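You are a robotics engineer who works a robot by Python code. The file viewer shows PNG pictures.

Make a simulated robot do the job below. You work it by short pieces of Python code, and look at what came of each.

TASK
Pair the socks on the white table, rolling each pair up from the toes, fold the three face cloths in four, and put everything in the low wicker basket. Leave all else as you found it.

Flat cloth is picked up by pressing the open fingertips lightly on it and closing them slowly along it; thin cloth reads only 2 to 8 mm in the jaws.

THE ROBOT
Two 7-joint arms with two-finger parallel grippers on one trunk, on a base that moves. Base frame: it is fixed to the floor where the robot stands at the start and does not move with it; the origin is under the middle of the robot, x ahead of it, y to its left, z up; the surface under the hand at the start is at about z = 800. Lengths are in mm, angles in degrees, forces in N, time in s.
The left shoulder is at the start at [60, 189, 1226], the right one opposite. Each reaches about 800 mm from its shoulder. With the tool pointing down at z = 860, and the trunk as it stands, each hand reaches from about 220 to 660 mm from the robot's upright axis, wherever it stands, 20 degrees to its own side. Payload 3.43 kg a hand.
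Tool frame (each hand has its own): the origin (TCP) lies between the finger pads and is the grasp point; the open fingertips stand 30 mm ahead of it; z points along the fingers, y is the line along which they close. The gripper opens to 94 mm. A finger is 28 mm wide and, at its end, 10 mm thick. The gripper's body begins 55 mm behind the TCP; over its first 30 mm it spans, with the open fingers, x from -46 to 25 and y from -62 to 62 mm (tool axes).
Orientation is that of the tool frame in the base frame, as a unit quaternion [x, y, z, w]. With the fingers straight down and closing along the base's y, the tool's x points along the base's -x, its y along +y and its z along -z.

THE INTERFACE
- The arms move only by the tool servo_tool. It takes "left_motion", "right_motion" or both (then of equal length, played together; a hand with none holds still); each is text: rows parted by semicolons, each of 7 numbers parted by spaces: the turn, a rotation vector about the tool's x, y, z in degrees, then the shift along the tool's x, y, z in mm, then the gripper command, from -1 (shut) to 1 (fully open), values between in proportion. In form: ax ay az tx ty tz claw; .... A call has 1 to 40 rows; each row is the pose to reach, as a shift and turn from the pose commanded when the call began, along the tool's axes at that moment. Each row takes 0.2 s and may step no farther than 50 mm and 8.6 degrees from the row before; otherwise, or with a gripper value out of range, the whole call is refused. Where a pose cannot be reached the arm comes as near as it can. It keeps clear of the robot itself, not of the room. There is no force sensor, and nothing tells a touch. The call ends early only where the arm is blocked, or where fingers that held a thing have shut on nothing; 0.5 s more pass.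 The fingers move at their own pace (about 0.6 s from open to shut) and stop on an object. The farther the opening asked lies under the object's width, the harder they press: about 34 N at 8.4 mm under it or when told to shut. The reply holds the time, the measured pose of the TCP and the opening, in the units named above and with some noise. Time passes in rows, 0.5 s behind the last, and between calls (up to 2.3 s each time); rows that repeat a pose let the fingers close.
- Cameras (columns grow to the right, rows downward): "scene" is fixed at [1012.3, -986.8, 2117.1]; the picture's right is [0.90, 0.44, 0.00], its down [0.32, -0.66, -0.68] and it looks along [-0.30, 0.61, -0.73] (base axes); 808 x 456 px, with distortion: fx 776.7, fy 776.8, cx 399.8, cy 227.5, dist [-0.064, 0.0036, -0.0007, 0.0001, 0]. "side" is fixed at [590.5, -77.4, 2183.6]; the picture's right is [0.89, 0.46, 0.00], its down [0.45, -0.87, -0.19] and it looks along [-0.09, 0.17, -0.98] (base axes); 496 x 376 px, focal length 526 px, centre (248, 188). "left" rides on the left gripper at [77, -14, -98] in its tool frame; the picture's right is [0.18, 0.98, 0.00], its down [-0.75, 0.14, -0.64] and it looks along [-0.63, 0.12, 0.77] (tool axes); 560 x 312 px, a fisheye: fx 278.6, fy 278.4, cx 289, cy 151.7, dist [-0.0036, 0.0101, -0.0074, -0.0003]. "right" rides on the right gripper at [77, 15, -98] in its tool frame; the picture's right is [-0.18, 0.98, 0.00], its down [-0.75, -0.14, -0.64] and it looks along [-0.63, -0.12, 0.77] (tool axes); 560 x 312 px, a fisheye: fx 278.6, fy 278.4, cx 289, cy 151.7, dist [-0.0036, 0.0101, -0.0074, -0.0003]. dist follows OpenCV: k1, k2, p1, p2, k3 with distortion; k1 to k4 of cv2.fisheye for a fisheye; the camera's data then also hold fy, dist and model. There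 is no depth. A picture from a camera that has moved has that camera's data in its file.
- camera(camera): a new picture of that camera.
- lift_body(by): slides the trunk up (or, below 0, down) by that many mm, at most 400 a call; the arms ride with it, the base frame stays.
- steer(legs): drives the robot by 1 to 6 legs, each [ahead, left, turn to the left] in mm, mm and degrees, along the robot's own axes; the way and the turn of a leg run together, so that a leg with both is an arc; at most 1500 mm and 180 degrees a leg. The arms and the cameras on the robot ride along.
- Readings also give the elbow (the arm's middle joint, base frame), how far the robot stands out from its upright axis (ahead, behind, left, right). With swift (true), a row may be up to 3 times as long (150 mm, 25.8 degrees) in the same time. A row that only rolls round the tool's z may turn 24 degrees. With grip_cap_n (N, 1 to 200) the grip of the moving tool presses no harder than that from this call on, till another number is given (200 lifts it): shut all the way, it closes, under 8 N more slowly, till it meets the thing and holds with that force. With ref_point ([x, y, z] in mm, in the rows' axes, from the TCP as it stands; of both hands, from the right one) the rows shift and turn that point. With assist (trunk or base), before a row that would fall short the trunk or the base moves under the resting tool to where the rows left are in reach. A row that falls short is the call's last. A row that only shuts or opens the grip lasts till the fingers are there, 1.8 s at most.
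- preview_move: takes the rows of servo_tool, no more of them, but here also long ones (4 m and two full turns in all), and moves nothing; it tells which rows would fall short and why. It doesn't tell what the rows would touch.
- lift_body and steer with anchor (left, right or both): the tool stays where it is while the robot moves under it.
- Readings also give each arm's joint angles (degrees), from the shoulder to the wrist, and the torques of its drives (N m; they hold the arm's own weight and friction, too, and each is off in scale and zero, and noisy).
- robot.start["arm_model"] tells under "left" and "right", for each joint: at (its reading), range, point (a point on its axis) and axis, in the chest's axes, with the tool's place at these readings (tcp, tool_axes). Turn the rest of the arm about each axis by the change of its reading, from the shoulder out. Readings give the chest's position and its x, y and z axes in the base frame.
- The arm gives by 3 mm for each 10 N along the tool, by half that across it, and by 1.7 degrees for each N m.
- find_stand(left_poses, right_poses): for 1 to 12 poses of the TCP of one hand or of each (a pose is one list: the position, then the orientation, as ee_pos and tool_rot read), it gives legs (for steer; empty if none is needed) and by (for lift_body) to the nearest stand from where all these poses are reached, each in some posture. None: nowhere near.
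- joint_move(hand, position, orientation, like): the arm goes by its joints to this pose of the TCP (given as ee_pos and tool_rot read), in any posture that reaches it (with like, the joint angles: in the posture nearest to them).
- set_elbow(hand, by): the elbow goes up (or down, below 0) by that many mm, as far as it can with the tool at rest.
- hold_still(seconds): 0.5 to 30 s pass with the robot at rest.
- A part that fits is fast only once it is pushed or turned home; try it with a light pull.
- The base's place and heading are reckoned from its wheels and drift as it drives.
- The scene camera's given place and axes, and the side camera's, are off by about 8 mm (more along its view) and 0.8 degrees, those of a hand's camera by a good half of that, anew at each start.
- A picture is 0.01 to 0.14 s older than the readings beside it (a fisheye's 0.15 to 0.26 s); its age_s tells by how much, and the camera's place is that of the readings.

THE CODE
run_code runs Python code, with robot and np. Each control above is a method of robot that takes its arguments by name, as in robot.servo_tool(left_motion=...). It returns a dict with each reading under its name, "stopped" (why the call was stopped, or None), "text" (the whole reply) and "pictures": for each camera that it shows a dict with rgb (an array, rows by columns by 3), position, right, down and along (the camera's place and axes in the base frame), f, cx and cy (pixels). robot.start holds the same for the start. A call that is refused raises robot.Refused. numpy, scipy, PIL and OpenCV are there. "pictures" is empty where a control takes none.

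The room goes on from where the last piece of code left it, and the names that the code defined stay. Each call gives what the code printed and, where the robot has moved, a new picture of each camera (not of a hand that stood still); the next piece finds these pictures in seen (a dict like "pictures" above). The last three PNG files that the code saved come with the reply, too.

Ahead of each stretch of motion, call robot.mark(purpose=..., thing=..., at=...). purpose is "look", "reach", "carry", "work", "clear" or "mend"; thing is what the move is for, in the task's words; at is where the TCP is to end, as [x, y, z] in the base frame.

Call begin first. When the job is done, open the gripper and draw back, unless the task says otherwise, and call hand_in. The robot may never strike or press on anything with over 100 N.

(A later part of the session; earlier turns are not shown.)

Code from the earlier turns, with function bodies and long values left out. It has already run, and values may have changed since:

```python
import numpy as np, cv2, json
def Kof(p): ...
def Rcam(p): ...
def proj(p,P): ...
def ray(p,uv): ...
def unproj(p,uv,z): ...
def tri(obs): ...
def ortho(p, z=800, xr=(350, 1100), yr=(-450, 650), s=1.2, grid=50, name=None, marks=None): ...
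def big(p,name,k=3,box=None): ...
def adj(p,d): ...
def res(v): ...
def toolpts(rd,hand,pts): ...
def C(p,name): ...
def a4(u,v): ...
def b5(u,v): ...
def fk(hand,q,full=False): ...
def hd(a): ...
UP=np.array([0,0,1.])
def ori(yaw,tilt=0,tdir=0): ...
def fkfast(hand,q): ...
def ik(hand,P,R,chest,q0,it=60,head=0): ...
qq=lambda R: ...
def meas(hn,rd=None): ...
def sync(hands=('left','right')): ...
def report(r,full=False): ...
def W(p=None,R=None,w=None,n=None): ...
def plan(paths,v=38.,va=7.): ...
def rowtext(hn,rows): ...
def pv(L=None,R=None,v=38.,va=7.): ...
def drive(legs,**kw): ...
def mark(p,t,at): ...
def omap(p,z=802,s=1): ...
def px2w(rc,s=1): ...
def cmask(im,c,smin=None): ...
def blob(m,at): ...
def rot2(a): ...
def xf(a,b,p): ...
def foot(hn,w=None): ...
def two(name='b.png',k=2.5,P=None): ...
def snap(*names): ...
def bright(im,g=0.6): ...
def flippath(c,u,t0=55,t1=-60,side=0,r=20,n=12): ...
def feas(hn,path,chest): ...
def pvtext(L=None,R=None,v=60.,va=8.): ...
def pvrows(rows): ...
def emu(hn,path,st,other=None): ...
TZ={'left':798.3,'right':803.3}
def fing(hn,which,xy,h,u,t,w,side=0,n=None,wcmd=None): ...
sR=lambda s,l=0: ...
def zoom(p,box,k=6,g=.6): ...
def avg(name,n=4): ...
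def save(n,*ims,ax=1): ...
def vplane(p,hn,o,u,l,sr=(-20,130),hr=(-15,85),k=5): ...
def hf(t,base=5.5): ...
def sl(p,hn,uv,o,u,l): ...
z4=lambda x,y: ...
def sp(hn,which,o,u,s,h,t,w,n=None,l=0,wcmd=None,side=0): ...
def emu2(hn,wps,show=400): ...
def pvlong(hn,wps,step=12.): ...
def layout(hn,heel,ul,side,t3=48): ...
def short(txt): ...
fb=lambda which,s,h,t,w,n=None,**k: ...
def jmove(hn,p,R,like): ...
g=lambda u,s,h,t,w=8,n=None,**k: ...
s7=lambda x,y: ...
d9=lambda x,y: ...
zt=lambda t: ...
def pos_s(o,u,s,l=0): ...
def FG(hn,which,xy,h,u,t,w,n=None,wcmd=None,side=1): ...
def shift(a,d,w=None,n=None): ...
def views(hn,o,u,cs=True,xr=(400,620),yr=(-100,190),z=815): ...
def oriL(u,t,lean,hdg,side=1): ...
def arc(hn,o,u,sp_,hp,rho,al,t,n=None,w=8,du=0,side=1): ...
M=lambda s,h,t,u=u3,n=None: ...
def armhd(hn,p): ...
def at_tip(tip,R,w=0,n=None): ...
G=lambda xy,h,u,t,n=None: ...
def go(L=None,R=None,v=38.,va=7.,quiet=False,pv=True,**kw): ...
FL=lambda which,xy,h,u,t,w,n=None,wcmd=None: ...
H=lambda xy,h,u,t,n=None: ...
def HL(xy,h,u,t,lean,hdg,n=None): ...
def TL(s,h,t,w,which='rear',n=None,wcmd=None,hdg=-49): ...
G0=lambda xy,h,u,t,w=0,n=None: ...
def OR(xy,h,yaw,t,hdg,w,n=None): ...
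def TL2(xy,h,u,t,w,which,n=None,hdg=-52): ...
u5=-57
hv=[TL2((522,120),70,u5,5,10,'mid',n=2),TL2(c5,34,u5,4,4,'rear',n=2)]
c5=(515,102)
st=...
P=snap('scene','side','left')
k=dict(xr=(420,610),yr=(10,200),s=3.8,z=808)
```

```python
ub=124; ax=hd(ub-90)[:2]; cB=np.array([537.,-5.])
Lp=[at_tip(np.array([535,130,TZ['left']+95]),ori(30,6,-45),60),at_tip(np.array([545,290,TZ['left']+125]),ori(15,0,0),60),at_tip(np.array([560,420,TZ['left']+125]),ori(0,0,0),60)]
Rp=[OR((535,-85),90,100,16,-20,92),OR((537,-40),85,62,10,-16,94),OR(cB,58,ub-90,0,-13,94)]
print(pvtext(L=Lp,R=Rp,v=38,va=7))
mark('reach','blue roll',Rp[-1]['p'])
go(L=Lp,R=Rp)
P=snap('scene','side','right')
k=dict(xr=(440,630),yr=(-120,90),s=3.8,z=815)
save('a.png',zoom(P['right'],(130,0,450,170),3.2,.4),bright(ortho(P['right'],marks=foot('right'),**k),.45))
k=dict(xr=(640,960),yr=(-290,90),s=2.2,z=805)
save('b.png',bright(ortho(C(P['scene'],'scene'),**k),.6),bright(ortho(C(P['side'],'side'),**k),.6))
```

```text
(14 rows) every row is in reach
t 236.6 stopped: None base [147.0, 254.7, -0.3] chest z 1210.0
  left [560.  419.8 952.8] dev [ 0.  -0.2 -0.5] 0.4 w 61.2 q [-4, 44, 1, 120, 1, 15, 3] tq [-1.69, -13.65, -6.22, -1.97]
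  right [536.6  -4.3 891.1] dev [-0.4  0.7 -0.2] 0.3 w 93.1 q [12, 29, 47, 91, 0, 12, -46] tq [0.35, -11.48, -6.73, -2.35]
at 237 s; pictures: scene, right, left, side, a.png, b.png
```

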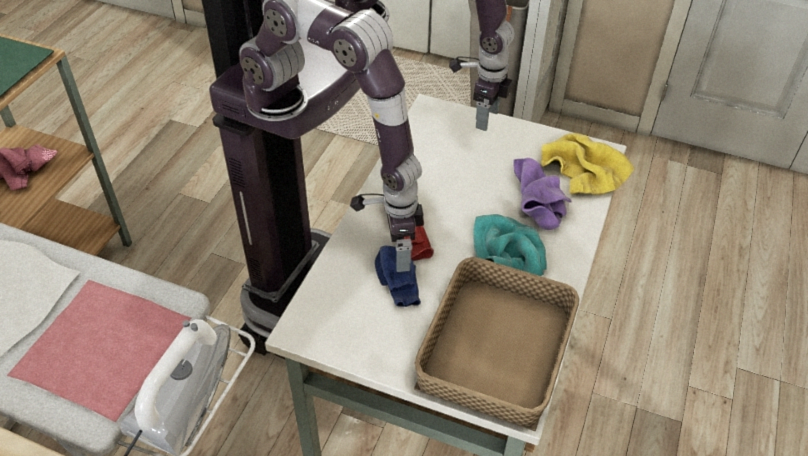

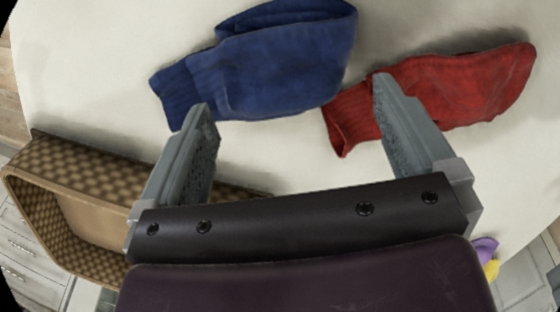

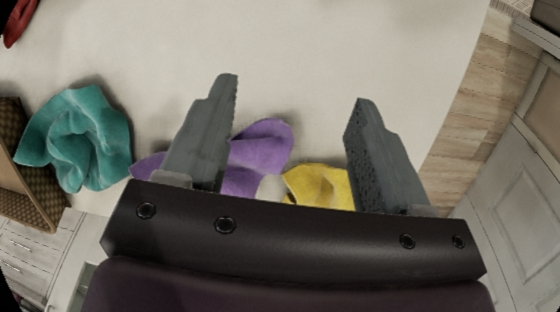

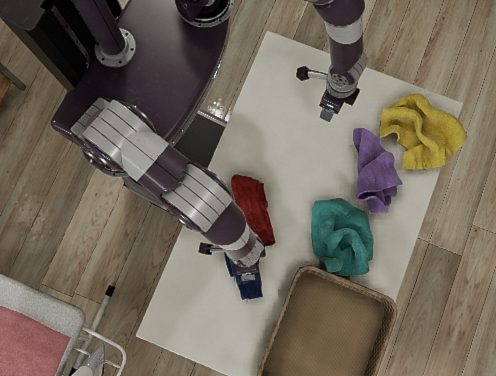

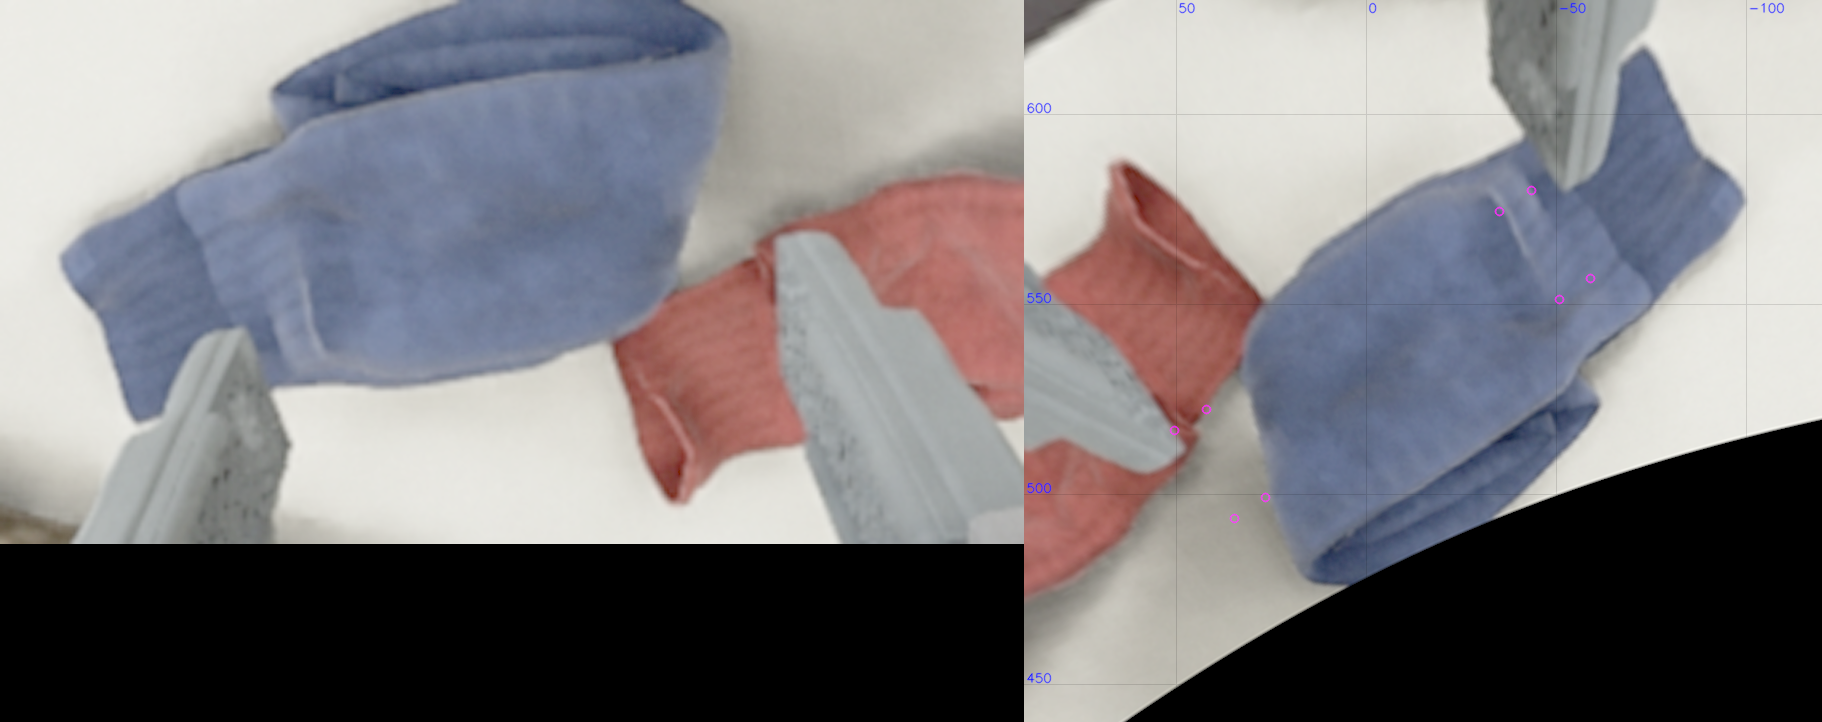

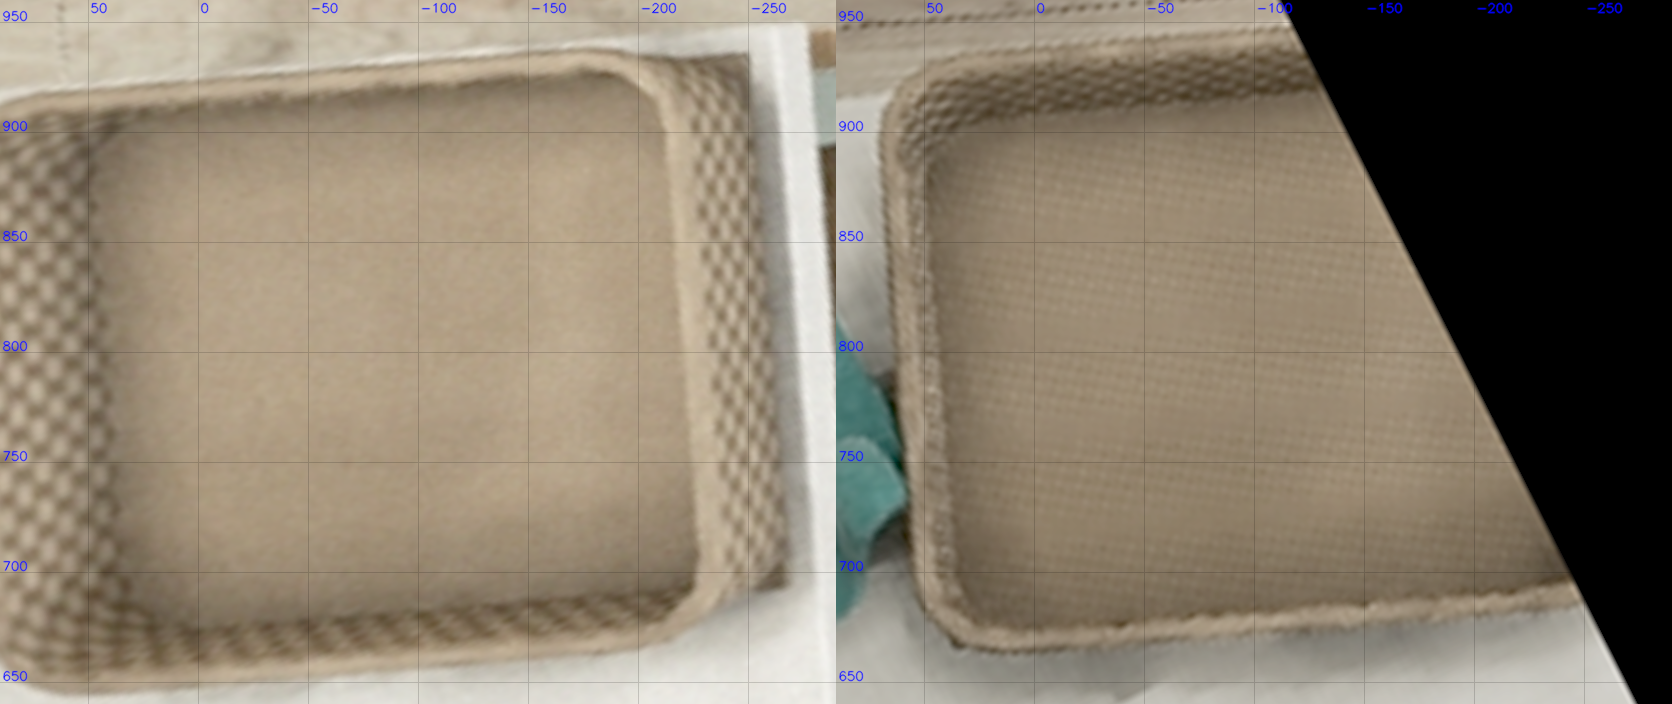

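```python
cB=np.array([536.2,-9.2])
dn=[OR(cB,28,34,0,0,94,n=2),OR(cB,7,34,0,0,94,n=3),OR(cB,6,34,0,0,70,n=3),OR(cB,6,34,0,0,45,n=3)]
mark('reach','blue roll',dn[-1]['p'])
go(R=dn,grip_cap_n=10)
P=snap('right')
a1=zoom(P['right'],(160,0,420,170),3.2,.4)
go(R=[OR(cB,6,34,0,0,25,n=2),OR(cB,6,34,0,0,0,n=3),OR(cB,6,34,0,0,0,n=1)])
P=snap('scene','side','right')
save('a.png',a1,zoom(P['right'],(160,0,420,170),3.2,.4))
save('b.png',zoom(P['scene'],(360,200,470,320),7,.45))
```

```text
t 242.3 stopped: None base [147.0, 254.7, -0.3] chest z 1210.0
  left [559.9 419.9 952.8] dev [-0.1 -0.1 -0.5] 0.4 w 61.2 q [-4, 44, 1, 120, 1, 15, 3] tq [-1.25, -13.59, -6.44, -1.96]
  right [536.2  -8.2 839.6] dev [0.  1.  0.3] 0.6 w 43.5 q [13, 39, 48, 85, -2, 8, -46] tq [0.03, -11.12, -6.27, -2.07]
t 245.2 stopped: None base [147.0, 254.7, -0.3] chest z 1210.0
  left [560.  420.  952.8] dev [ 0.   0.  -0.5] 0.4 w 61.2 q [-4, 44, 1, 120, 1, 15, 3] tq [-1.61, -13.66, -6.41, -2.17]
  right [536.2  -8.4 839.9] dev [0.  0.8 0.6] 0.5 w 21.5 q [13, 39, 48, 84, -2, 8, -45] tq [0.94, -11.84, -6.21, -1.3]
at 245 s; pictures: scene, right, side, a.png, b.png
```

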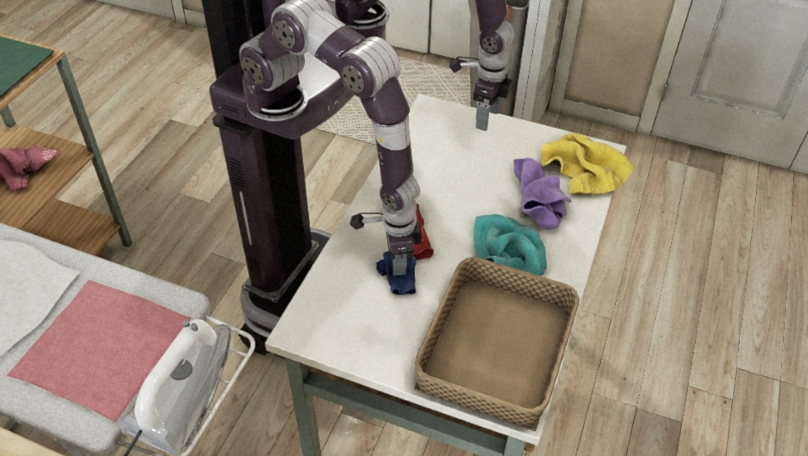

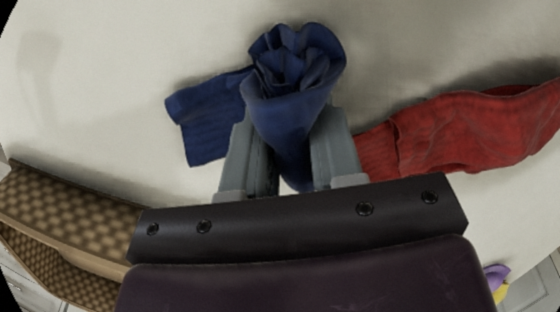

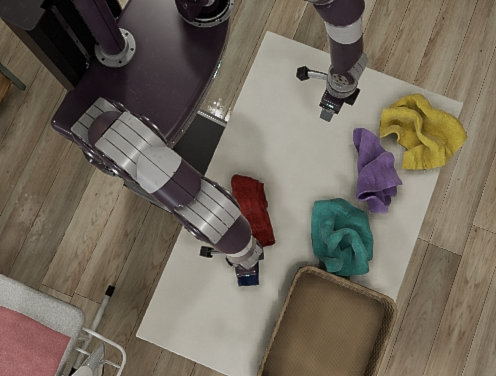

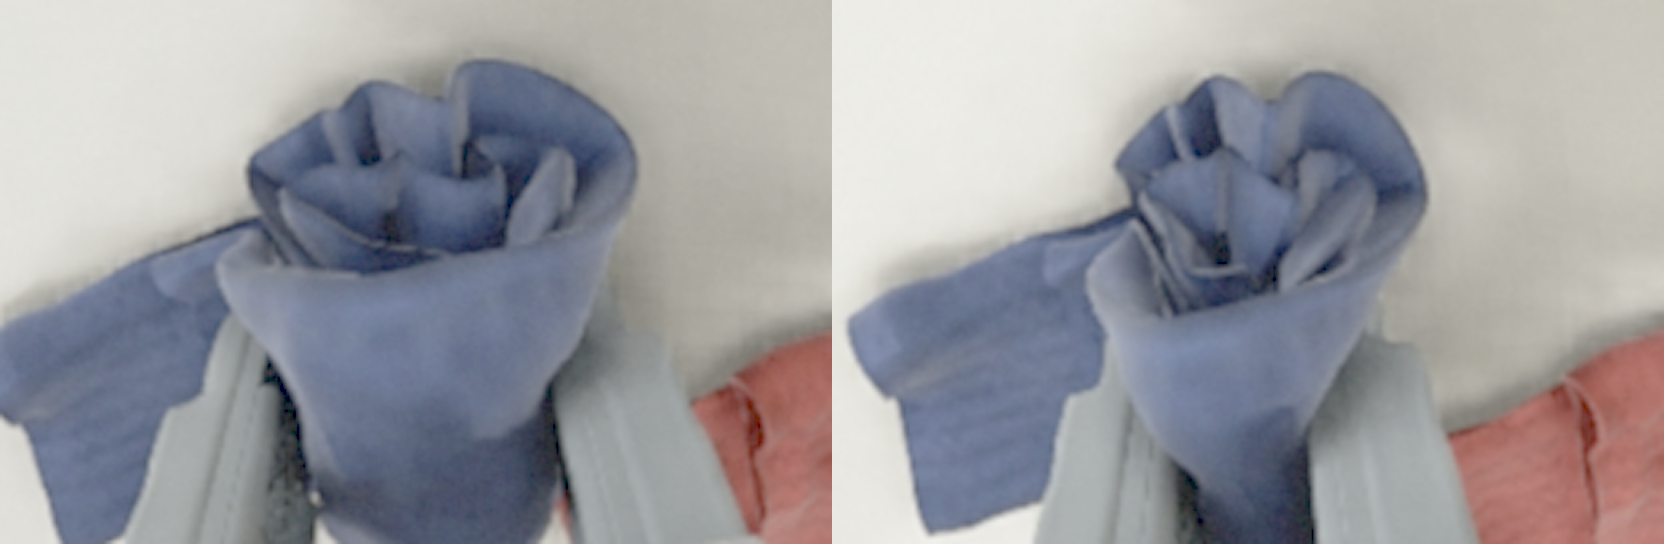

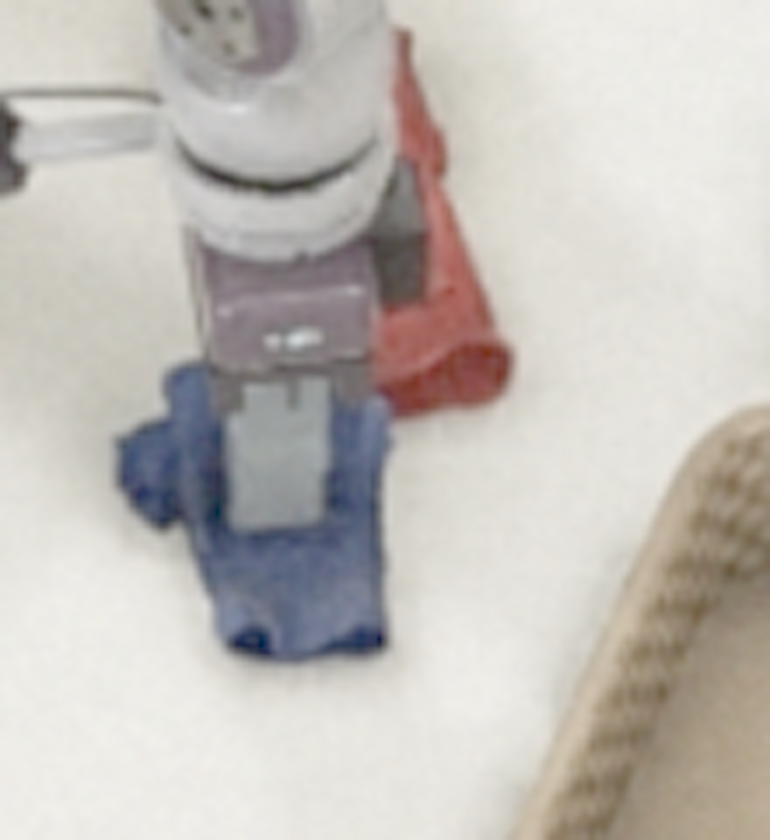

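```python
mark('carry','blue roll',[735,-218,850])
go(R=[OR((538,-12),45,32,0,0,0,n=2),OR((552,-30),130,5,4,-10,0)])
drive([[83,-124,0]])
P=snap('scene','side','right','left')
save('a.png',zoom(P['right'],(160,0,420,170),3.2,.4),zoom(P['scene'],(380,200,500,330),6,.45))
```

```text
t 247.0 stopped: None base [147.0, 254.7, -0.3] chest z 1210.0
  left [560.3 419.8 952.7] dev [ 0.3 -0.2 -0.6] 0.4 w 61.2 q [-4, 44, 1, 120, 1, 15, 3] tq [-1.78, -13.78, -6.38, -1.5]
  right [550.2 -28.1 963.8] dev [0.3 1.5 0.6] 0.4 w 20.6 q [16, 18, 42, 97, 1, 18, -21] tq [0.9, -10.51, -7.63, -3.19]
t 250.8 stopped: None base [234.4, 128.4, -0.3] chest z 1209.9
  left [645.6 293.4 952.9] dev [0. 0. 0.] 0.0 w 61.2 q [-4, 44, 1, 120, 0, 14, 4] tq [-1.7, -13.65, -6.03, -1.65]
  right [ 634.3 -154.7  963. ] dev [0. 0. 0.] 0.0 w 20.6 q [16, 18, 43, 97, 1, 17, -22] tq [0.62, -10.93, -7.42, -2.79]
at 251 s; pictures: scene, right, left, side, a.png
```

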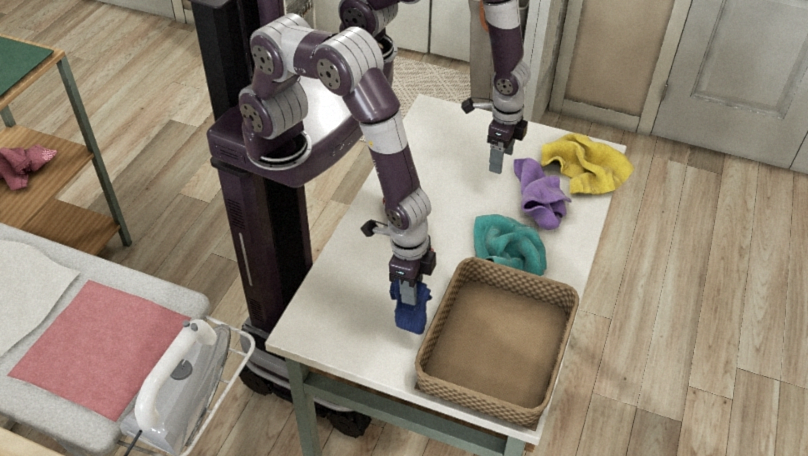

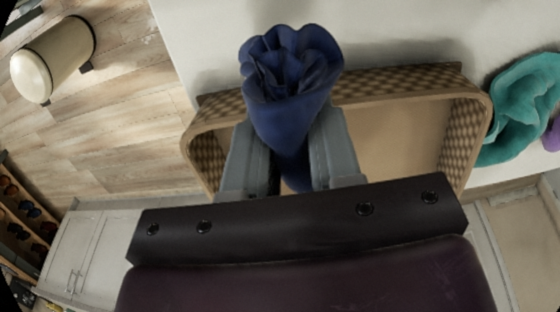

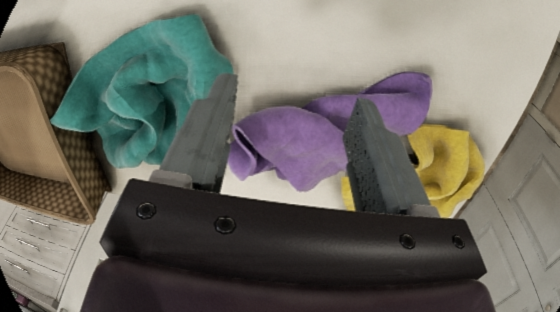

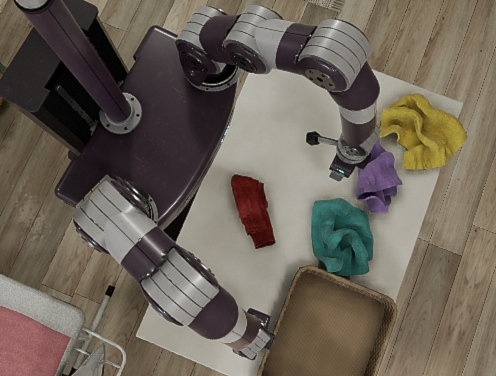

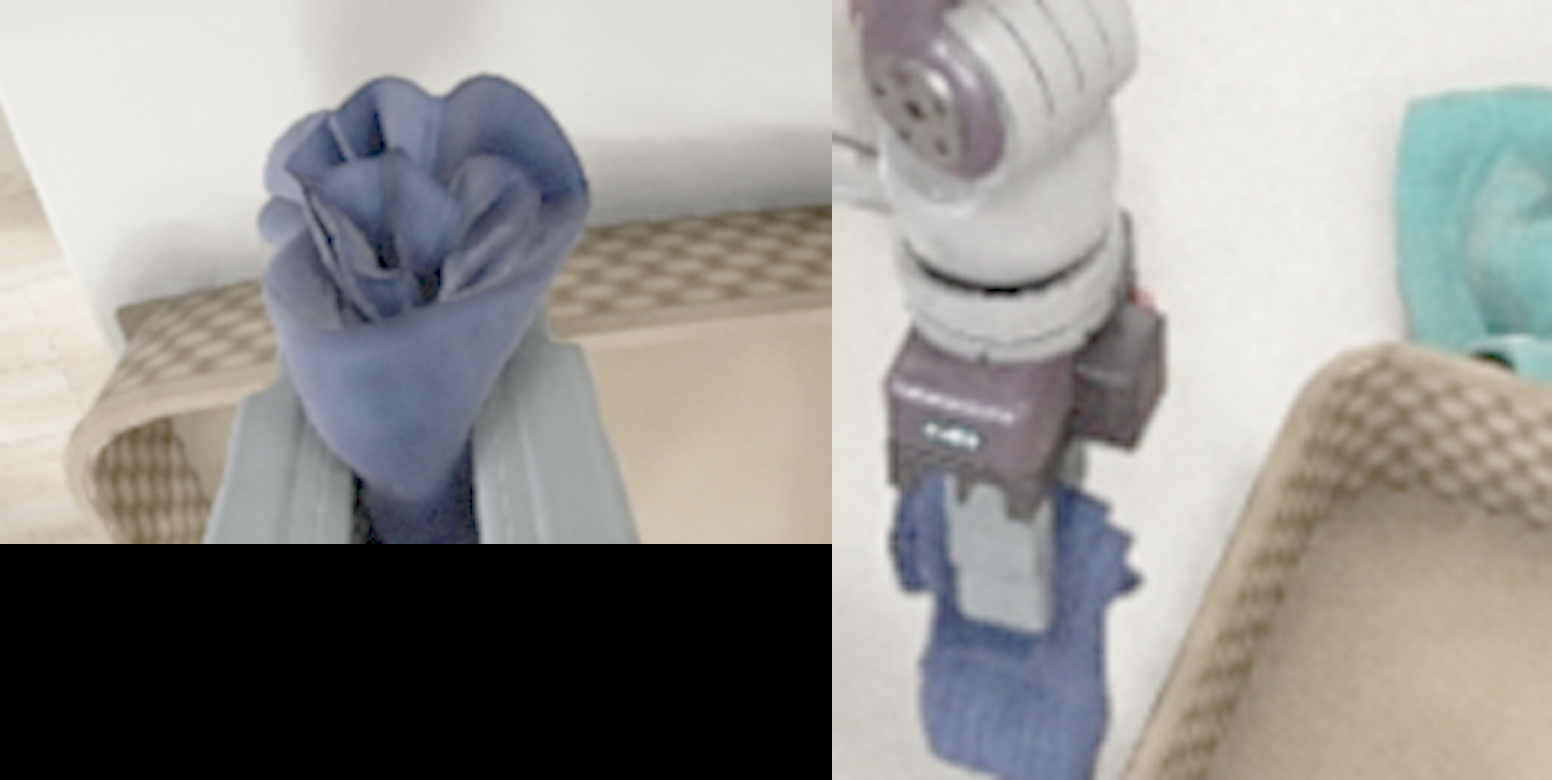

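```python
P={n:avg(n,3) for n in('scene','side','right','left')}
k=dict(xr=(600,950),yr=(-300,260),s=1.6)
save('a.png',bright(ortho(P['right'],z=803,**k),.6),bright(ortho(P['right'],z=869,**k),.6))
save('b.png',bright(ortho(P['left'],z=799,**k),.6),bright(ortho(C(P['scene'],'scene'),z=865,**k),.6))
print(unproj(P['right'],[(197,96),(461,62)],803))
```

```text
[[ 697.80473376 -264.22882682  803.        ]
 [ 673.34838862   29.02015795  803.        ]]
at 252 s; pictures: a.png, b.png
```

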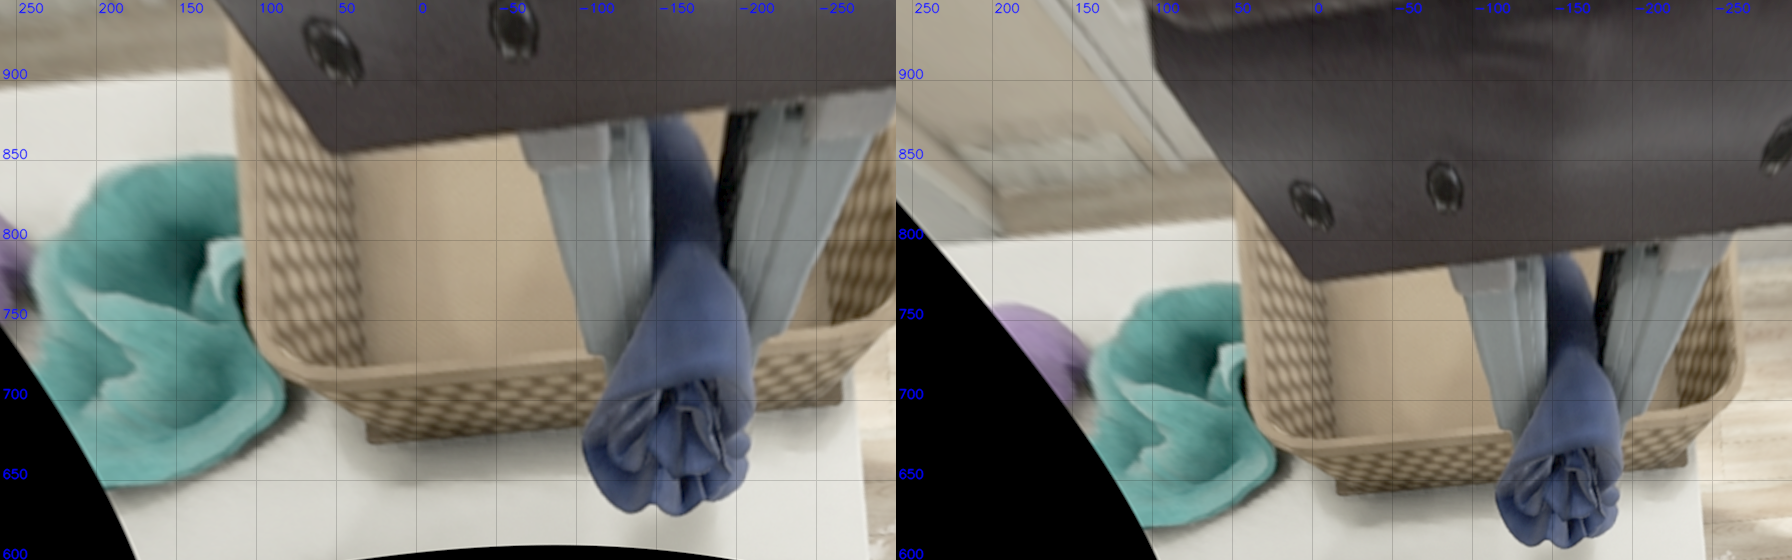

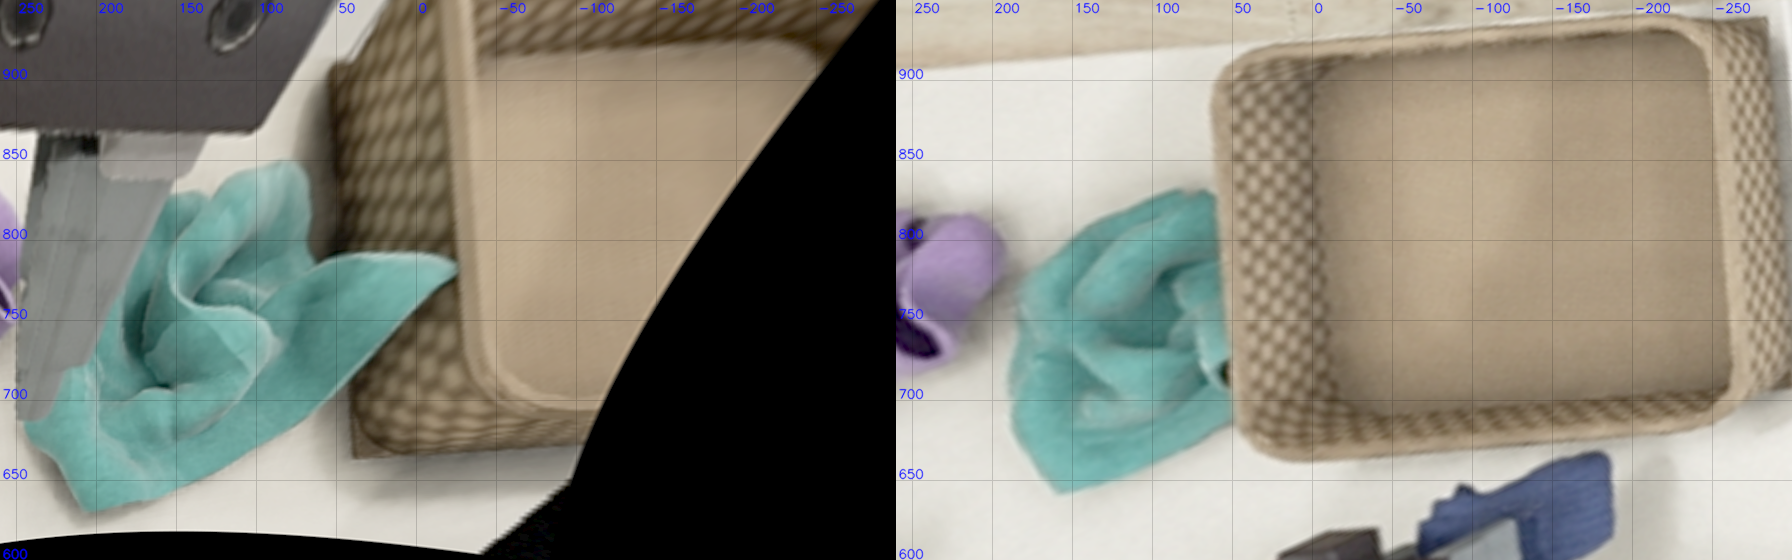

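```python
cy=[OR((715,-195),135,-38,10,-16,0),OR((795,-215),115,-86,19,-12,0),OR((804,-215),66,-86,22,-10,0,n=3),OR((786,-216),46,-86,20,-10,0,n=2)]
ly=[OR((766,-217),32,-86,15,-10,0,n=2),OR((748,-218),20,-86,7,-10,0,n=2),OR((740,-218),14,-86,2,-10,0,n=2)]
print(pvtext(R=cy+ly,v=38,va=7))
mark('carry','blue roll',ly[-1]['p'])
go(R=cy)
P=snap('scene','right')
save('a.png',zoom(P['right'],(160,0,420,170),3.2,.4),zoom(P['scene'],(420,290,540,410),6,.45))
```

```text
(25 rows) every row is in reach
t 255.7 stopped: None base [234.3, 128.5, -0.3] chest z 1210.0
  left [645.4 293.3 952.9] dev [-0.2 -0.1  0. ] 0.0 w 61.2 q [-4, 44, 1, 120, 0, 14, 4] tq [-1.52, -13.19, -6.4, -1.87]
  right [ 776.  -213.8  878.1] dev [0.1 0.4 0.6] 0.5 w 19.1 q [19, 47, 40, 65, 22, 9, 45] tq [0.6, -14.58, -9.14, -3.58]
at 256 s; pictures: scene, right, side, a.png
```

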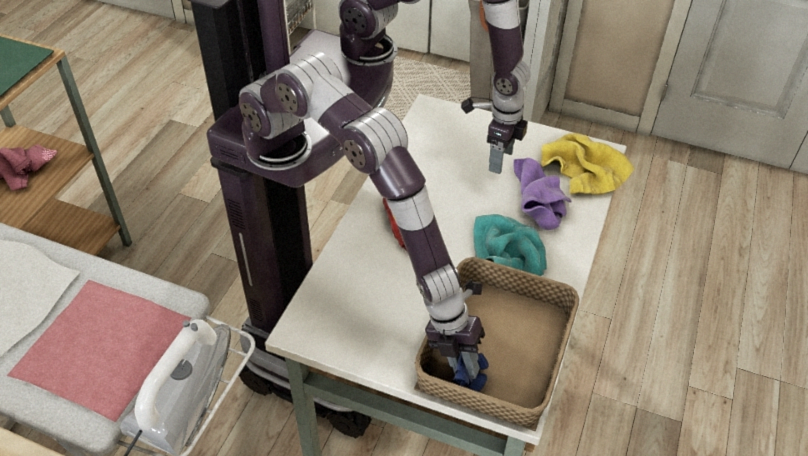

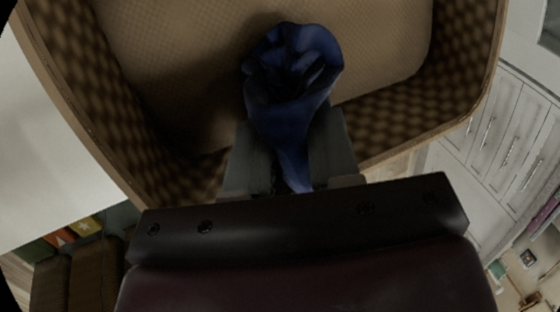

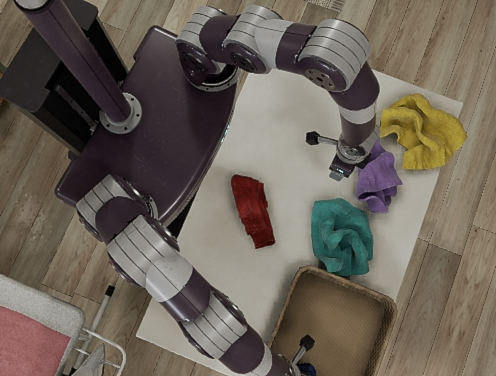

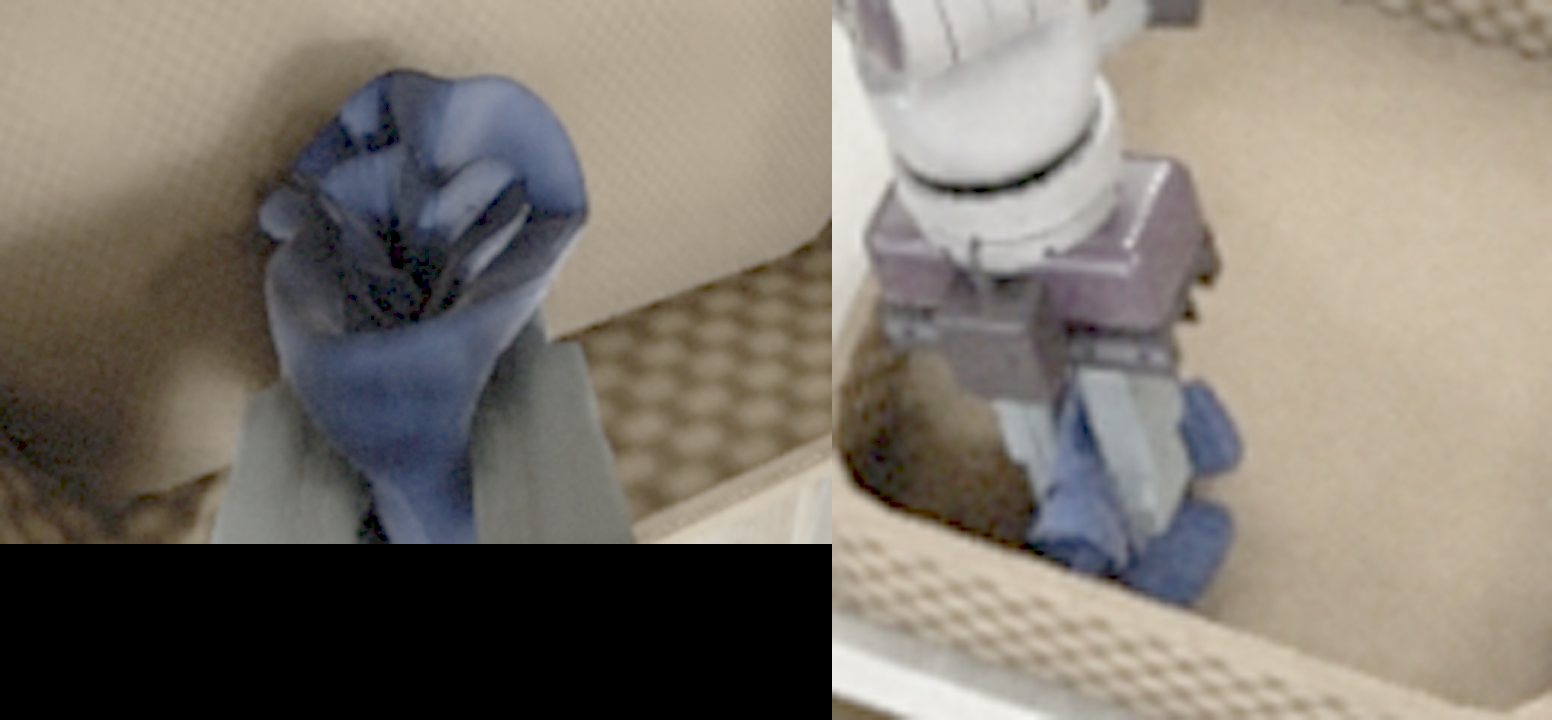

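```python
go(R=ly,quiet=True)
rr=(740-10,-218.7)
op=[FG('right','rear',rr,14,4,2,30,n=2),FG('right','rear',rr,14,4,1,72,n=3)]
mark('clear','blue roll',op[-1]['p']+UP*60)
go(R=op)
P=snap('scene','right')
a1=zoom(P['right'],(160,0,460,170),3.2,.35)
go(R=[FG('right','rear',rr,40,4,1,76,n=3),FG('right','rear',(728,-217),85,4,2,80,n=2)])
P=snap('scene','right')
save('a.png',a1,zoom(P['right'],(160,0,460,170),3.2,.35))
save('b.png',zoom(P['scene'],(410,300,530,420),6,.45))
```

```text
t 258.8 stopped: None base [234.3, 128.5, -0.3] chest z 1209.7
  left [645.8 293.3 952.8] dev [ 0.2 -0.1 -0.1] 0.0 w 61.2 q [-4, 44, 1, 120, 0, 14, 4] tq [-1.1, -13.82, -6.39, -1.52]
  right [ 765.9 -216.   847.8] dev [ 0.5  0.2 -0.1] 0.1 w 71.9 q [18, 65, 22, 56, 0, 36, 67] tq [0.34, -17.03, -8.51, -3.71]
t 260.7 stopped: None base [234.3, 128.5, -0.3] chest z 1209.7
  left [646.  293.3 952.7] dev [ 0.4 -0.1 -0.2] 0.1 w 61.2 q [-4, 44, 1, 120, 0, 14, 4] tq [-1.57, -13.41, -5.99, -2.0]
  right [ 767.2 -214.4  919.7] dev [ 0.4 -0.1  0. ] 0.1 w 80.9 q [18, 53, 22, 64, 1, 38, 66] tq [0.27, -15.37, -9.29, -4.27]
at 261 s; pictures: scene, right, side, a.png, b.png
```

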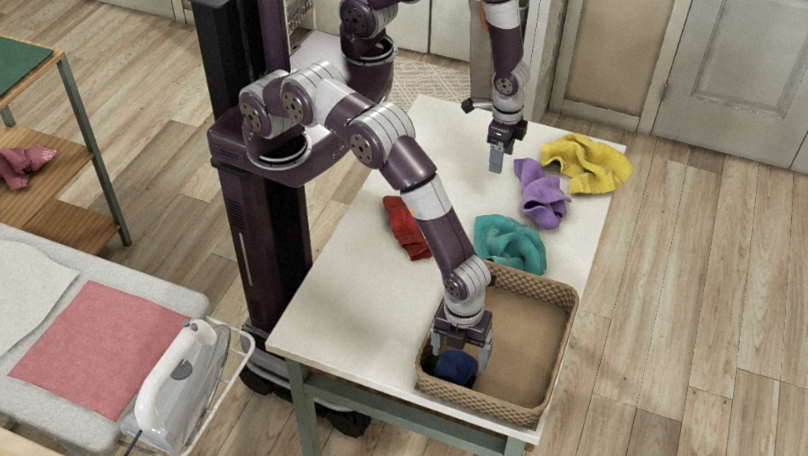

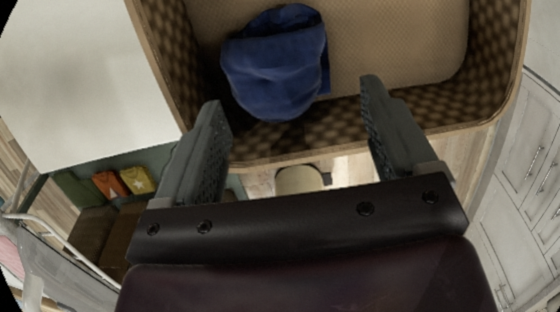

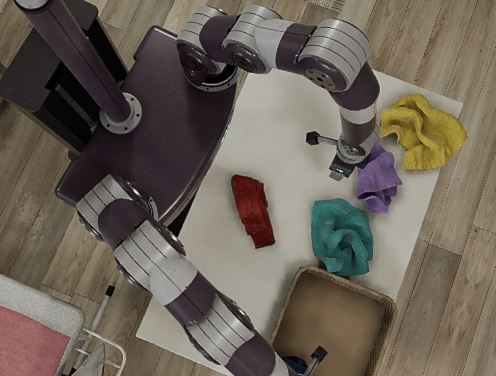

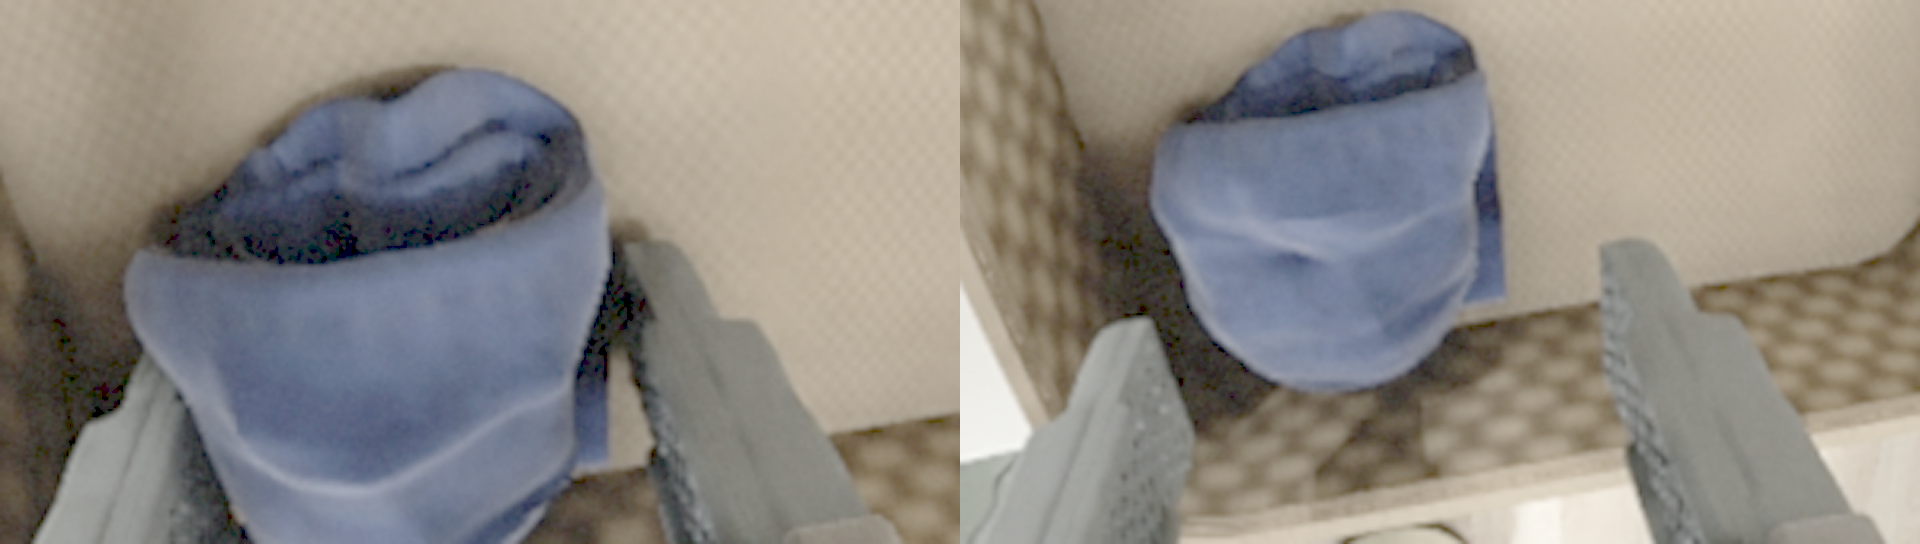

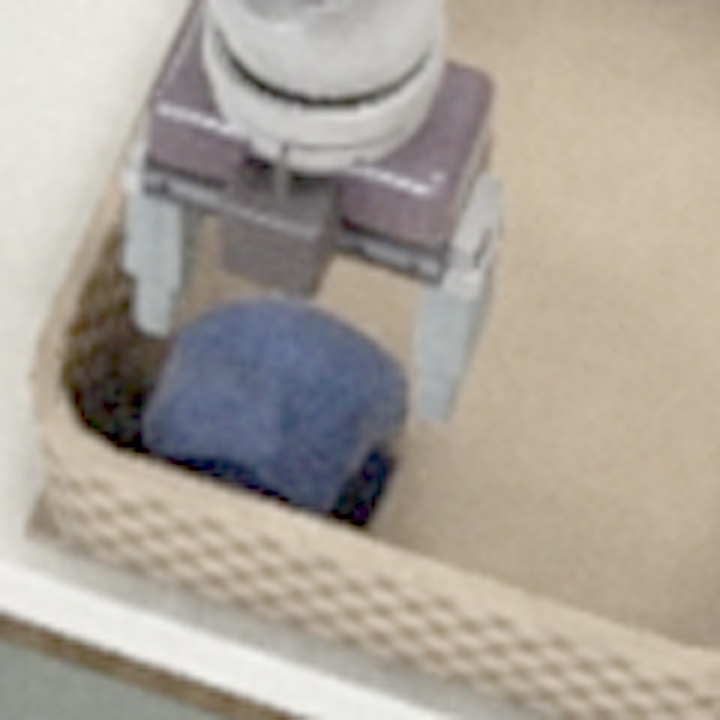

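```python
cR=np.array([484.,140.])
Rp=[OR((700,-140),112,-55,0,0,90),OR((580,20),95,-5,0,0,94),OR(cR,56,30,0,0,94)]
print(pvtext(R=Rp+[OR(cR,7,30,0,0,94),OR((510,115),60,20,0,0,94),OR((570,50),140,0,0,0,94)],v=38,va=7))
mark('reach','red roll',Rp[-1]['p'])
go(R=Rp)
P=snap('scene','side','right')
k=dict(xr=(390,600),yr=(20,230),s=3.5,z=815)
save('a.png',zoom(P['right'],(130,0,450,170),3.2,.4),bright(ortho(P['right'],marks=foot('right'),**k),.45))
```

```text
(26 rows) every row is in reach
t 264.9 stopped: None base [234.3, 128.5, -0.3] chest z 1208.5
  left [645.9 294.3 952.3] dev [ 0.3  0.9 -0.6] 0.1 w 61.2 q [-4, 45, 0, 121, 0, 15, 4] tq [-1.44, -14.06, -6.05, -1.74]
  right [483.9 140.7 888.7] dev [-0.1  0.7 -0.6] 0.3 w 93.7 q [-46, 24, 50, 103, 1, 3, 15] tq [0.64, -9.98, -5.92, -1.65]
at 265 s; pictures: scene, right, side, a.png
```

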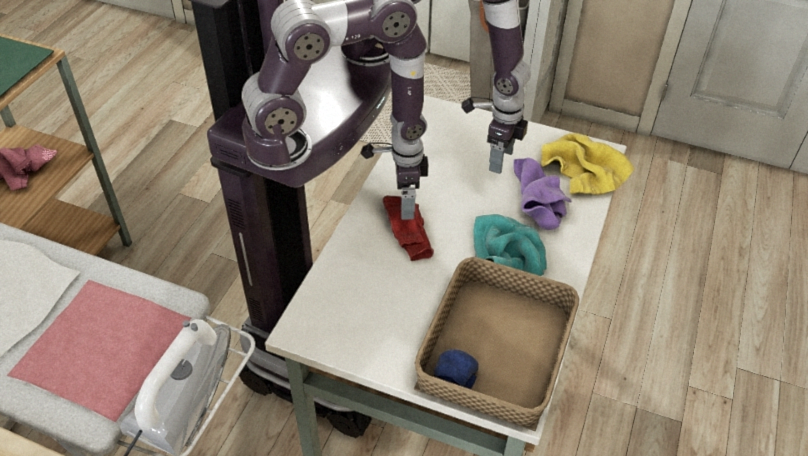

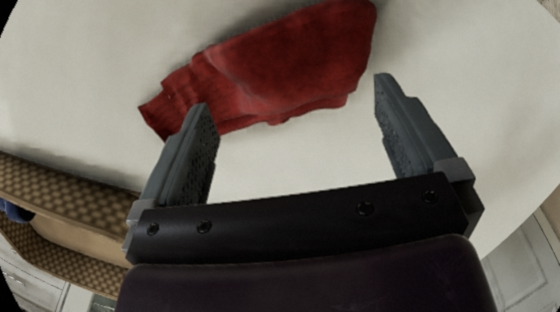

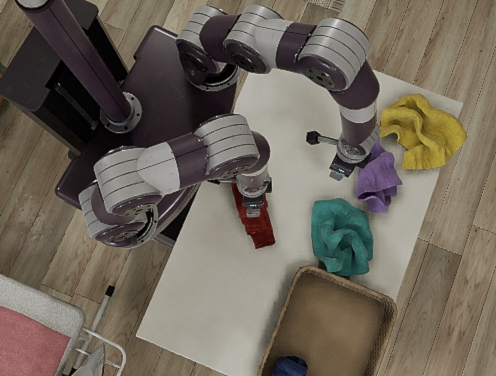

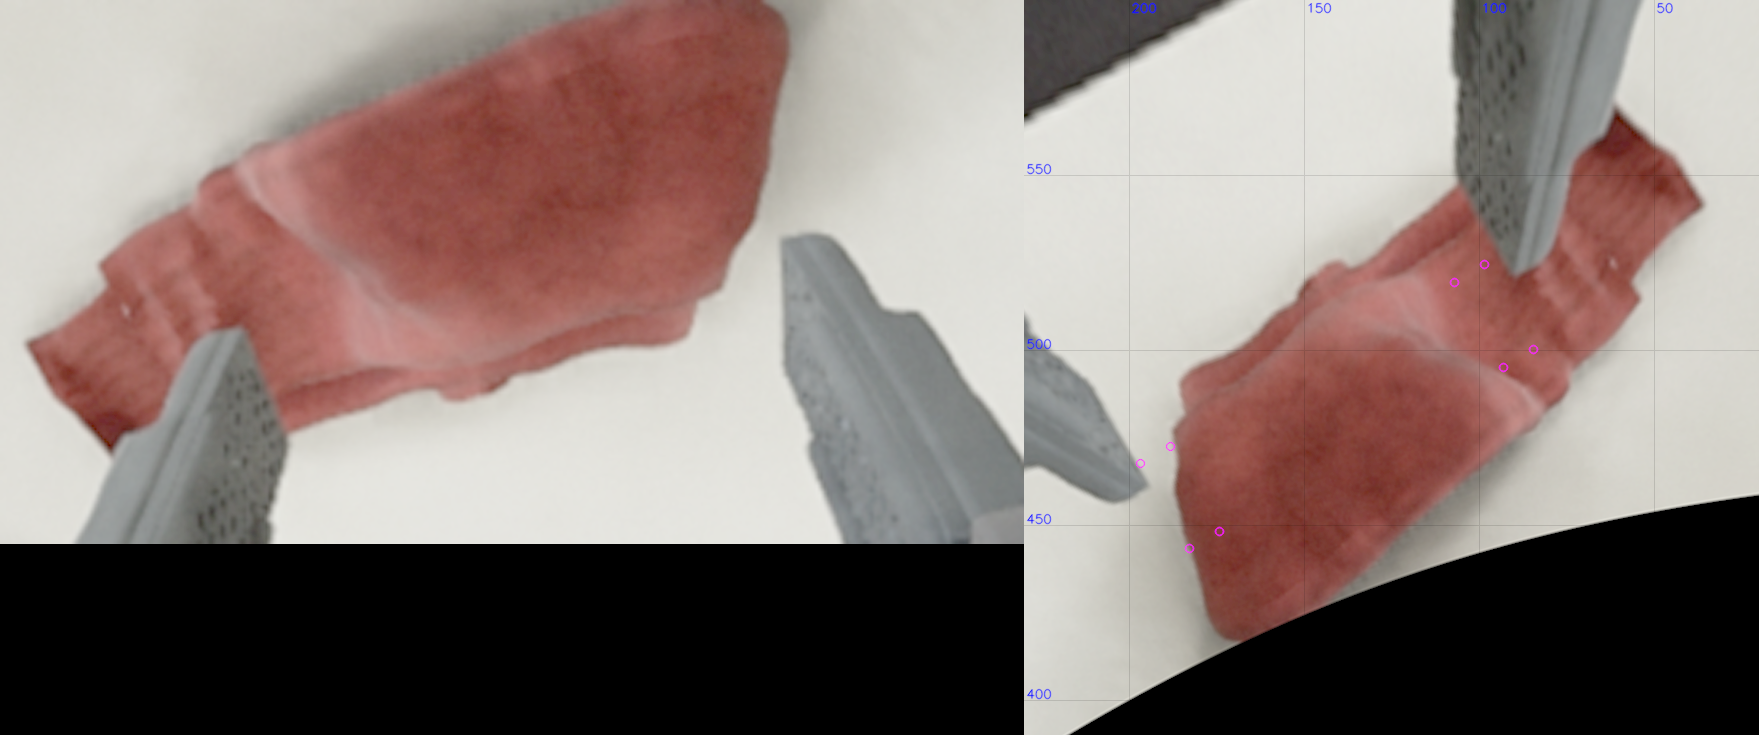

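```python
cR=np.array([479.5,146.5])
dn=[OR(cR,28,31,0,0,94,n=2),OR(cR,7,31,0,0,94,n=3),OR(cR,6,31,0,0,70,n=3),OR(cR,6,31,0,0,45,n=3),OR(cR,6,31,0,0,25,n=2),OR(cR,6,31,0,0,0,n=3),OR(cR,6,31,0,0,0,n=1)]
go(R=dn)
P=snap('scene','right')
a1=zoom(P['right'],(140,0,420,170),3.2,.4); b1=zoom(P['scene'],(360,170,470,290),6,.45)
save('a.png',a1,b1)
```

```text
t 273.5 stopped: None base [234.3, 128.5, -0.3] chest z 1209.8
  left [645.4 294.5 952.4] dev [-0.2  1.1 -0.5] 0.0 w 61.2 q [-4, 46, -2, 121, 0, 14, 4] tq [-1.64, -13.63, -6.33, -2.01]
  right [479.6 147.8 838.9] dev [ 0.1  1.3 -0.4] 0.0 w 20.6 q [-48, 30, 59, 90, 1, 0, 16] tq [0.29, -9.87, -5.17, -1.04]
at 274 s; pictures: scene, right, side, a.png
```

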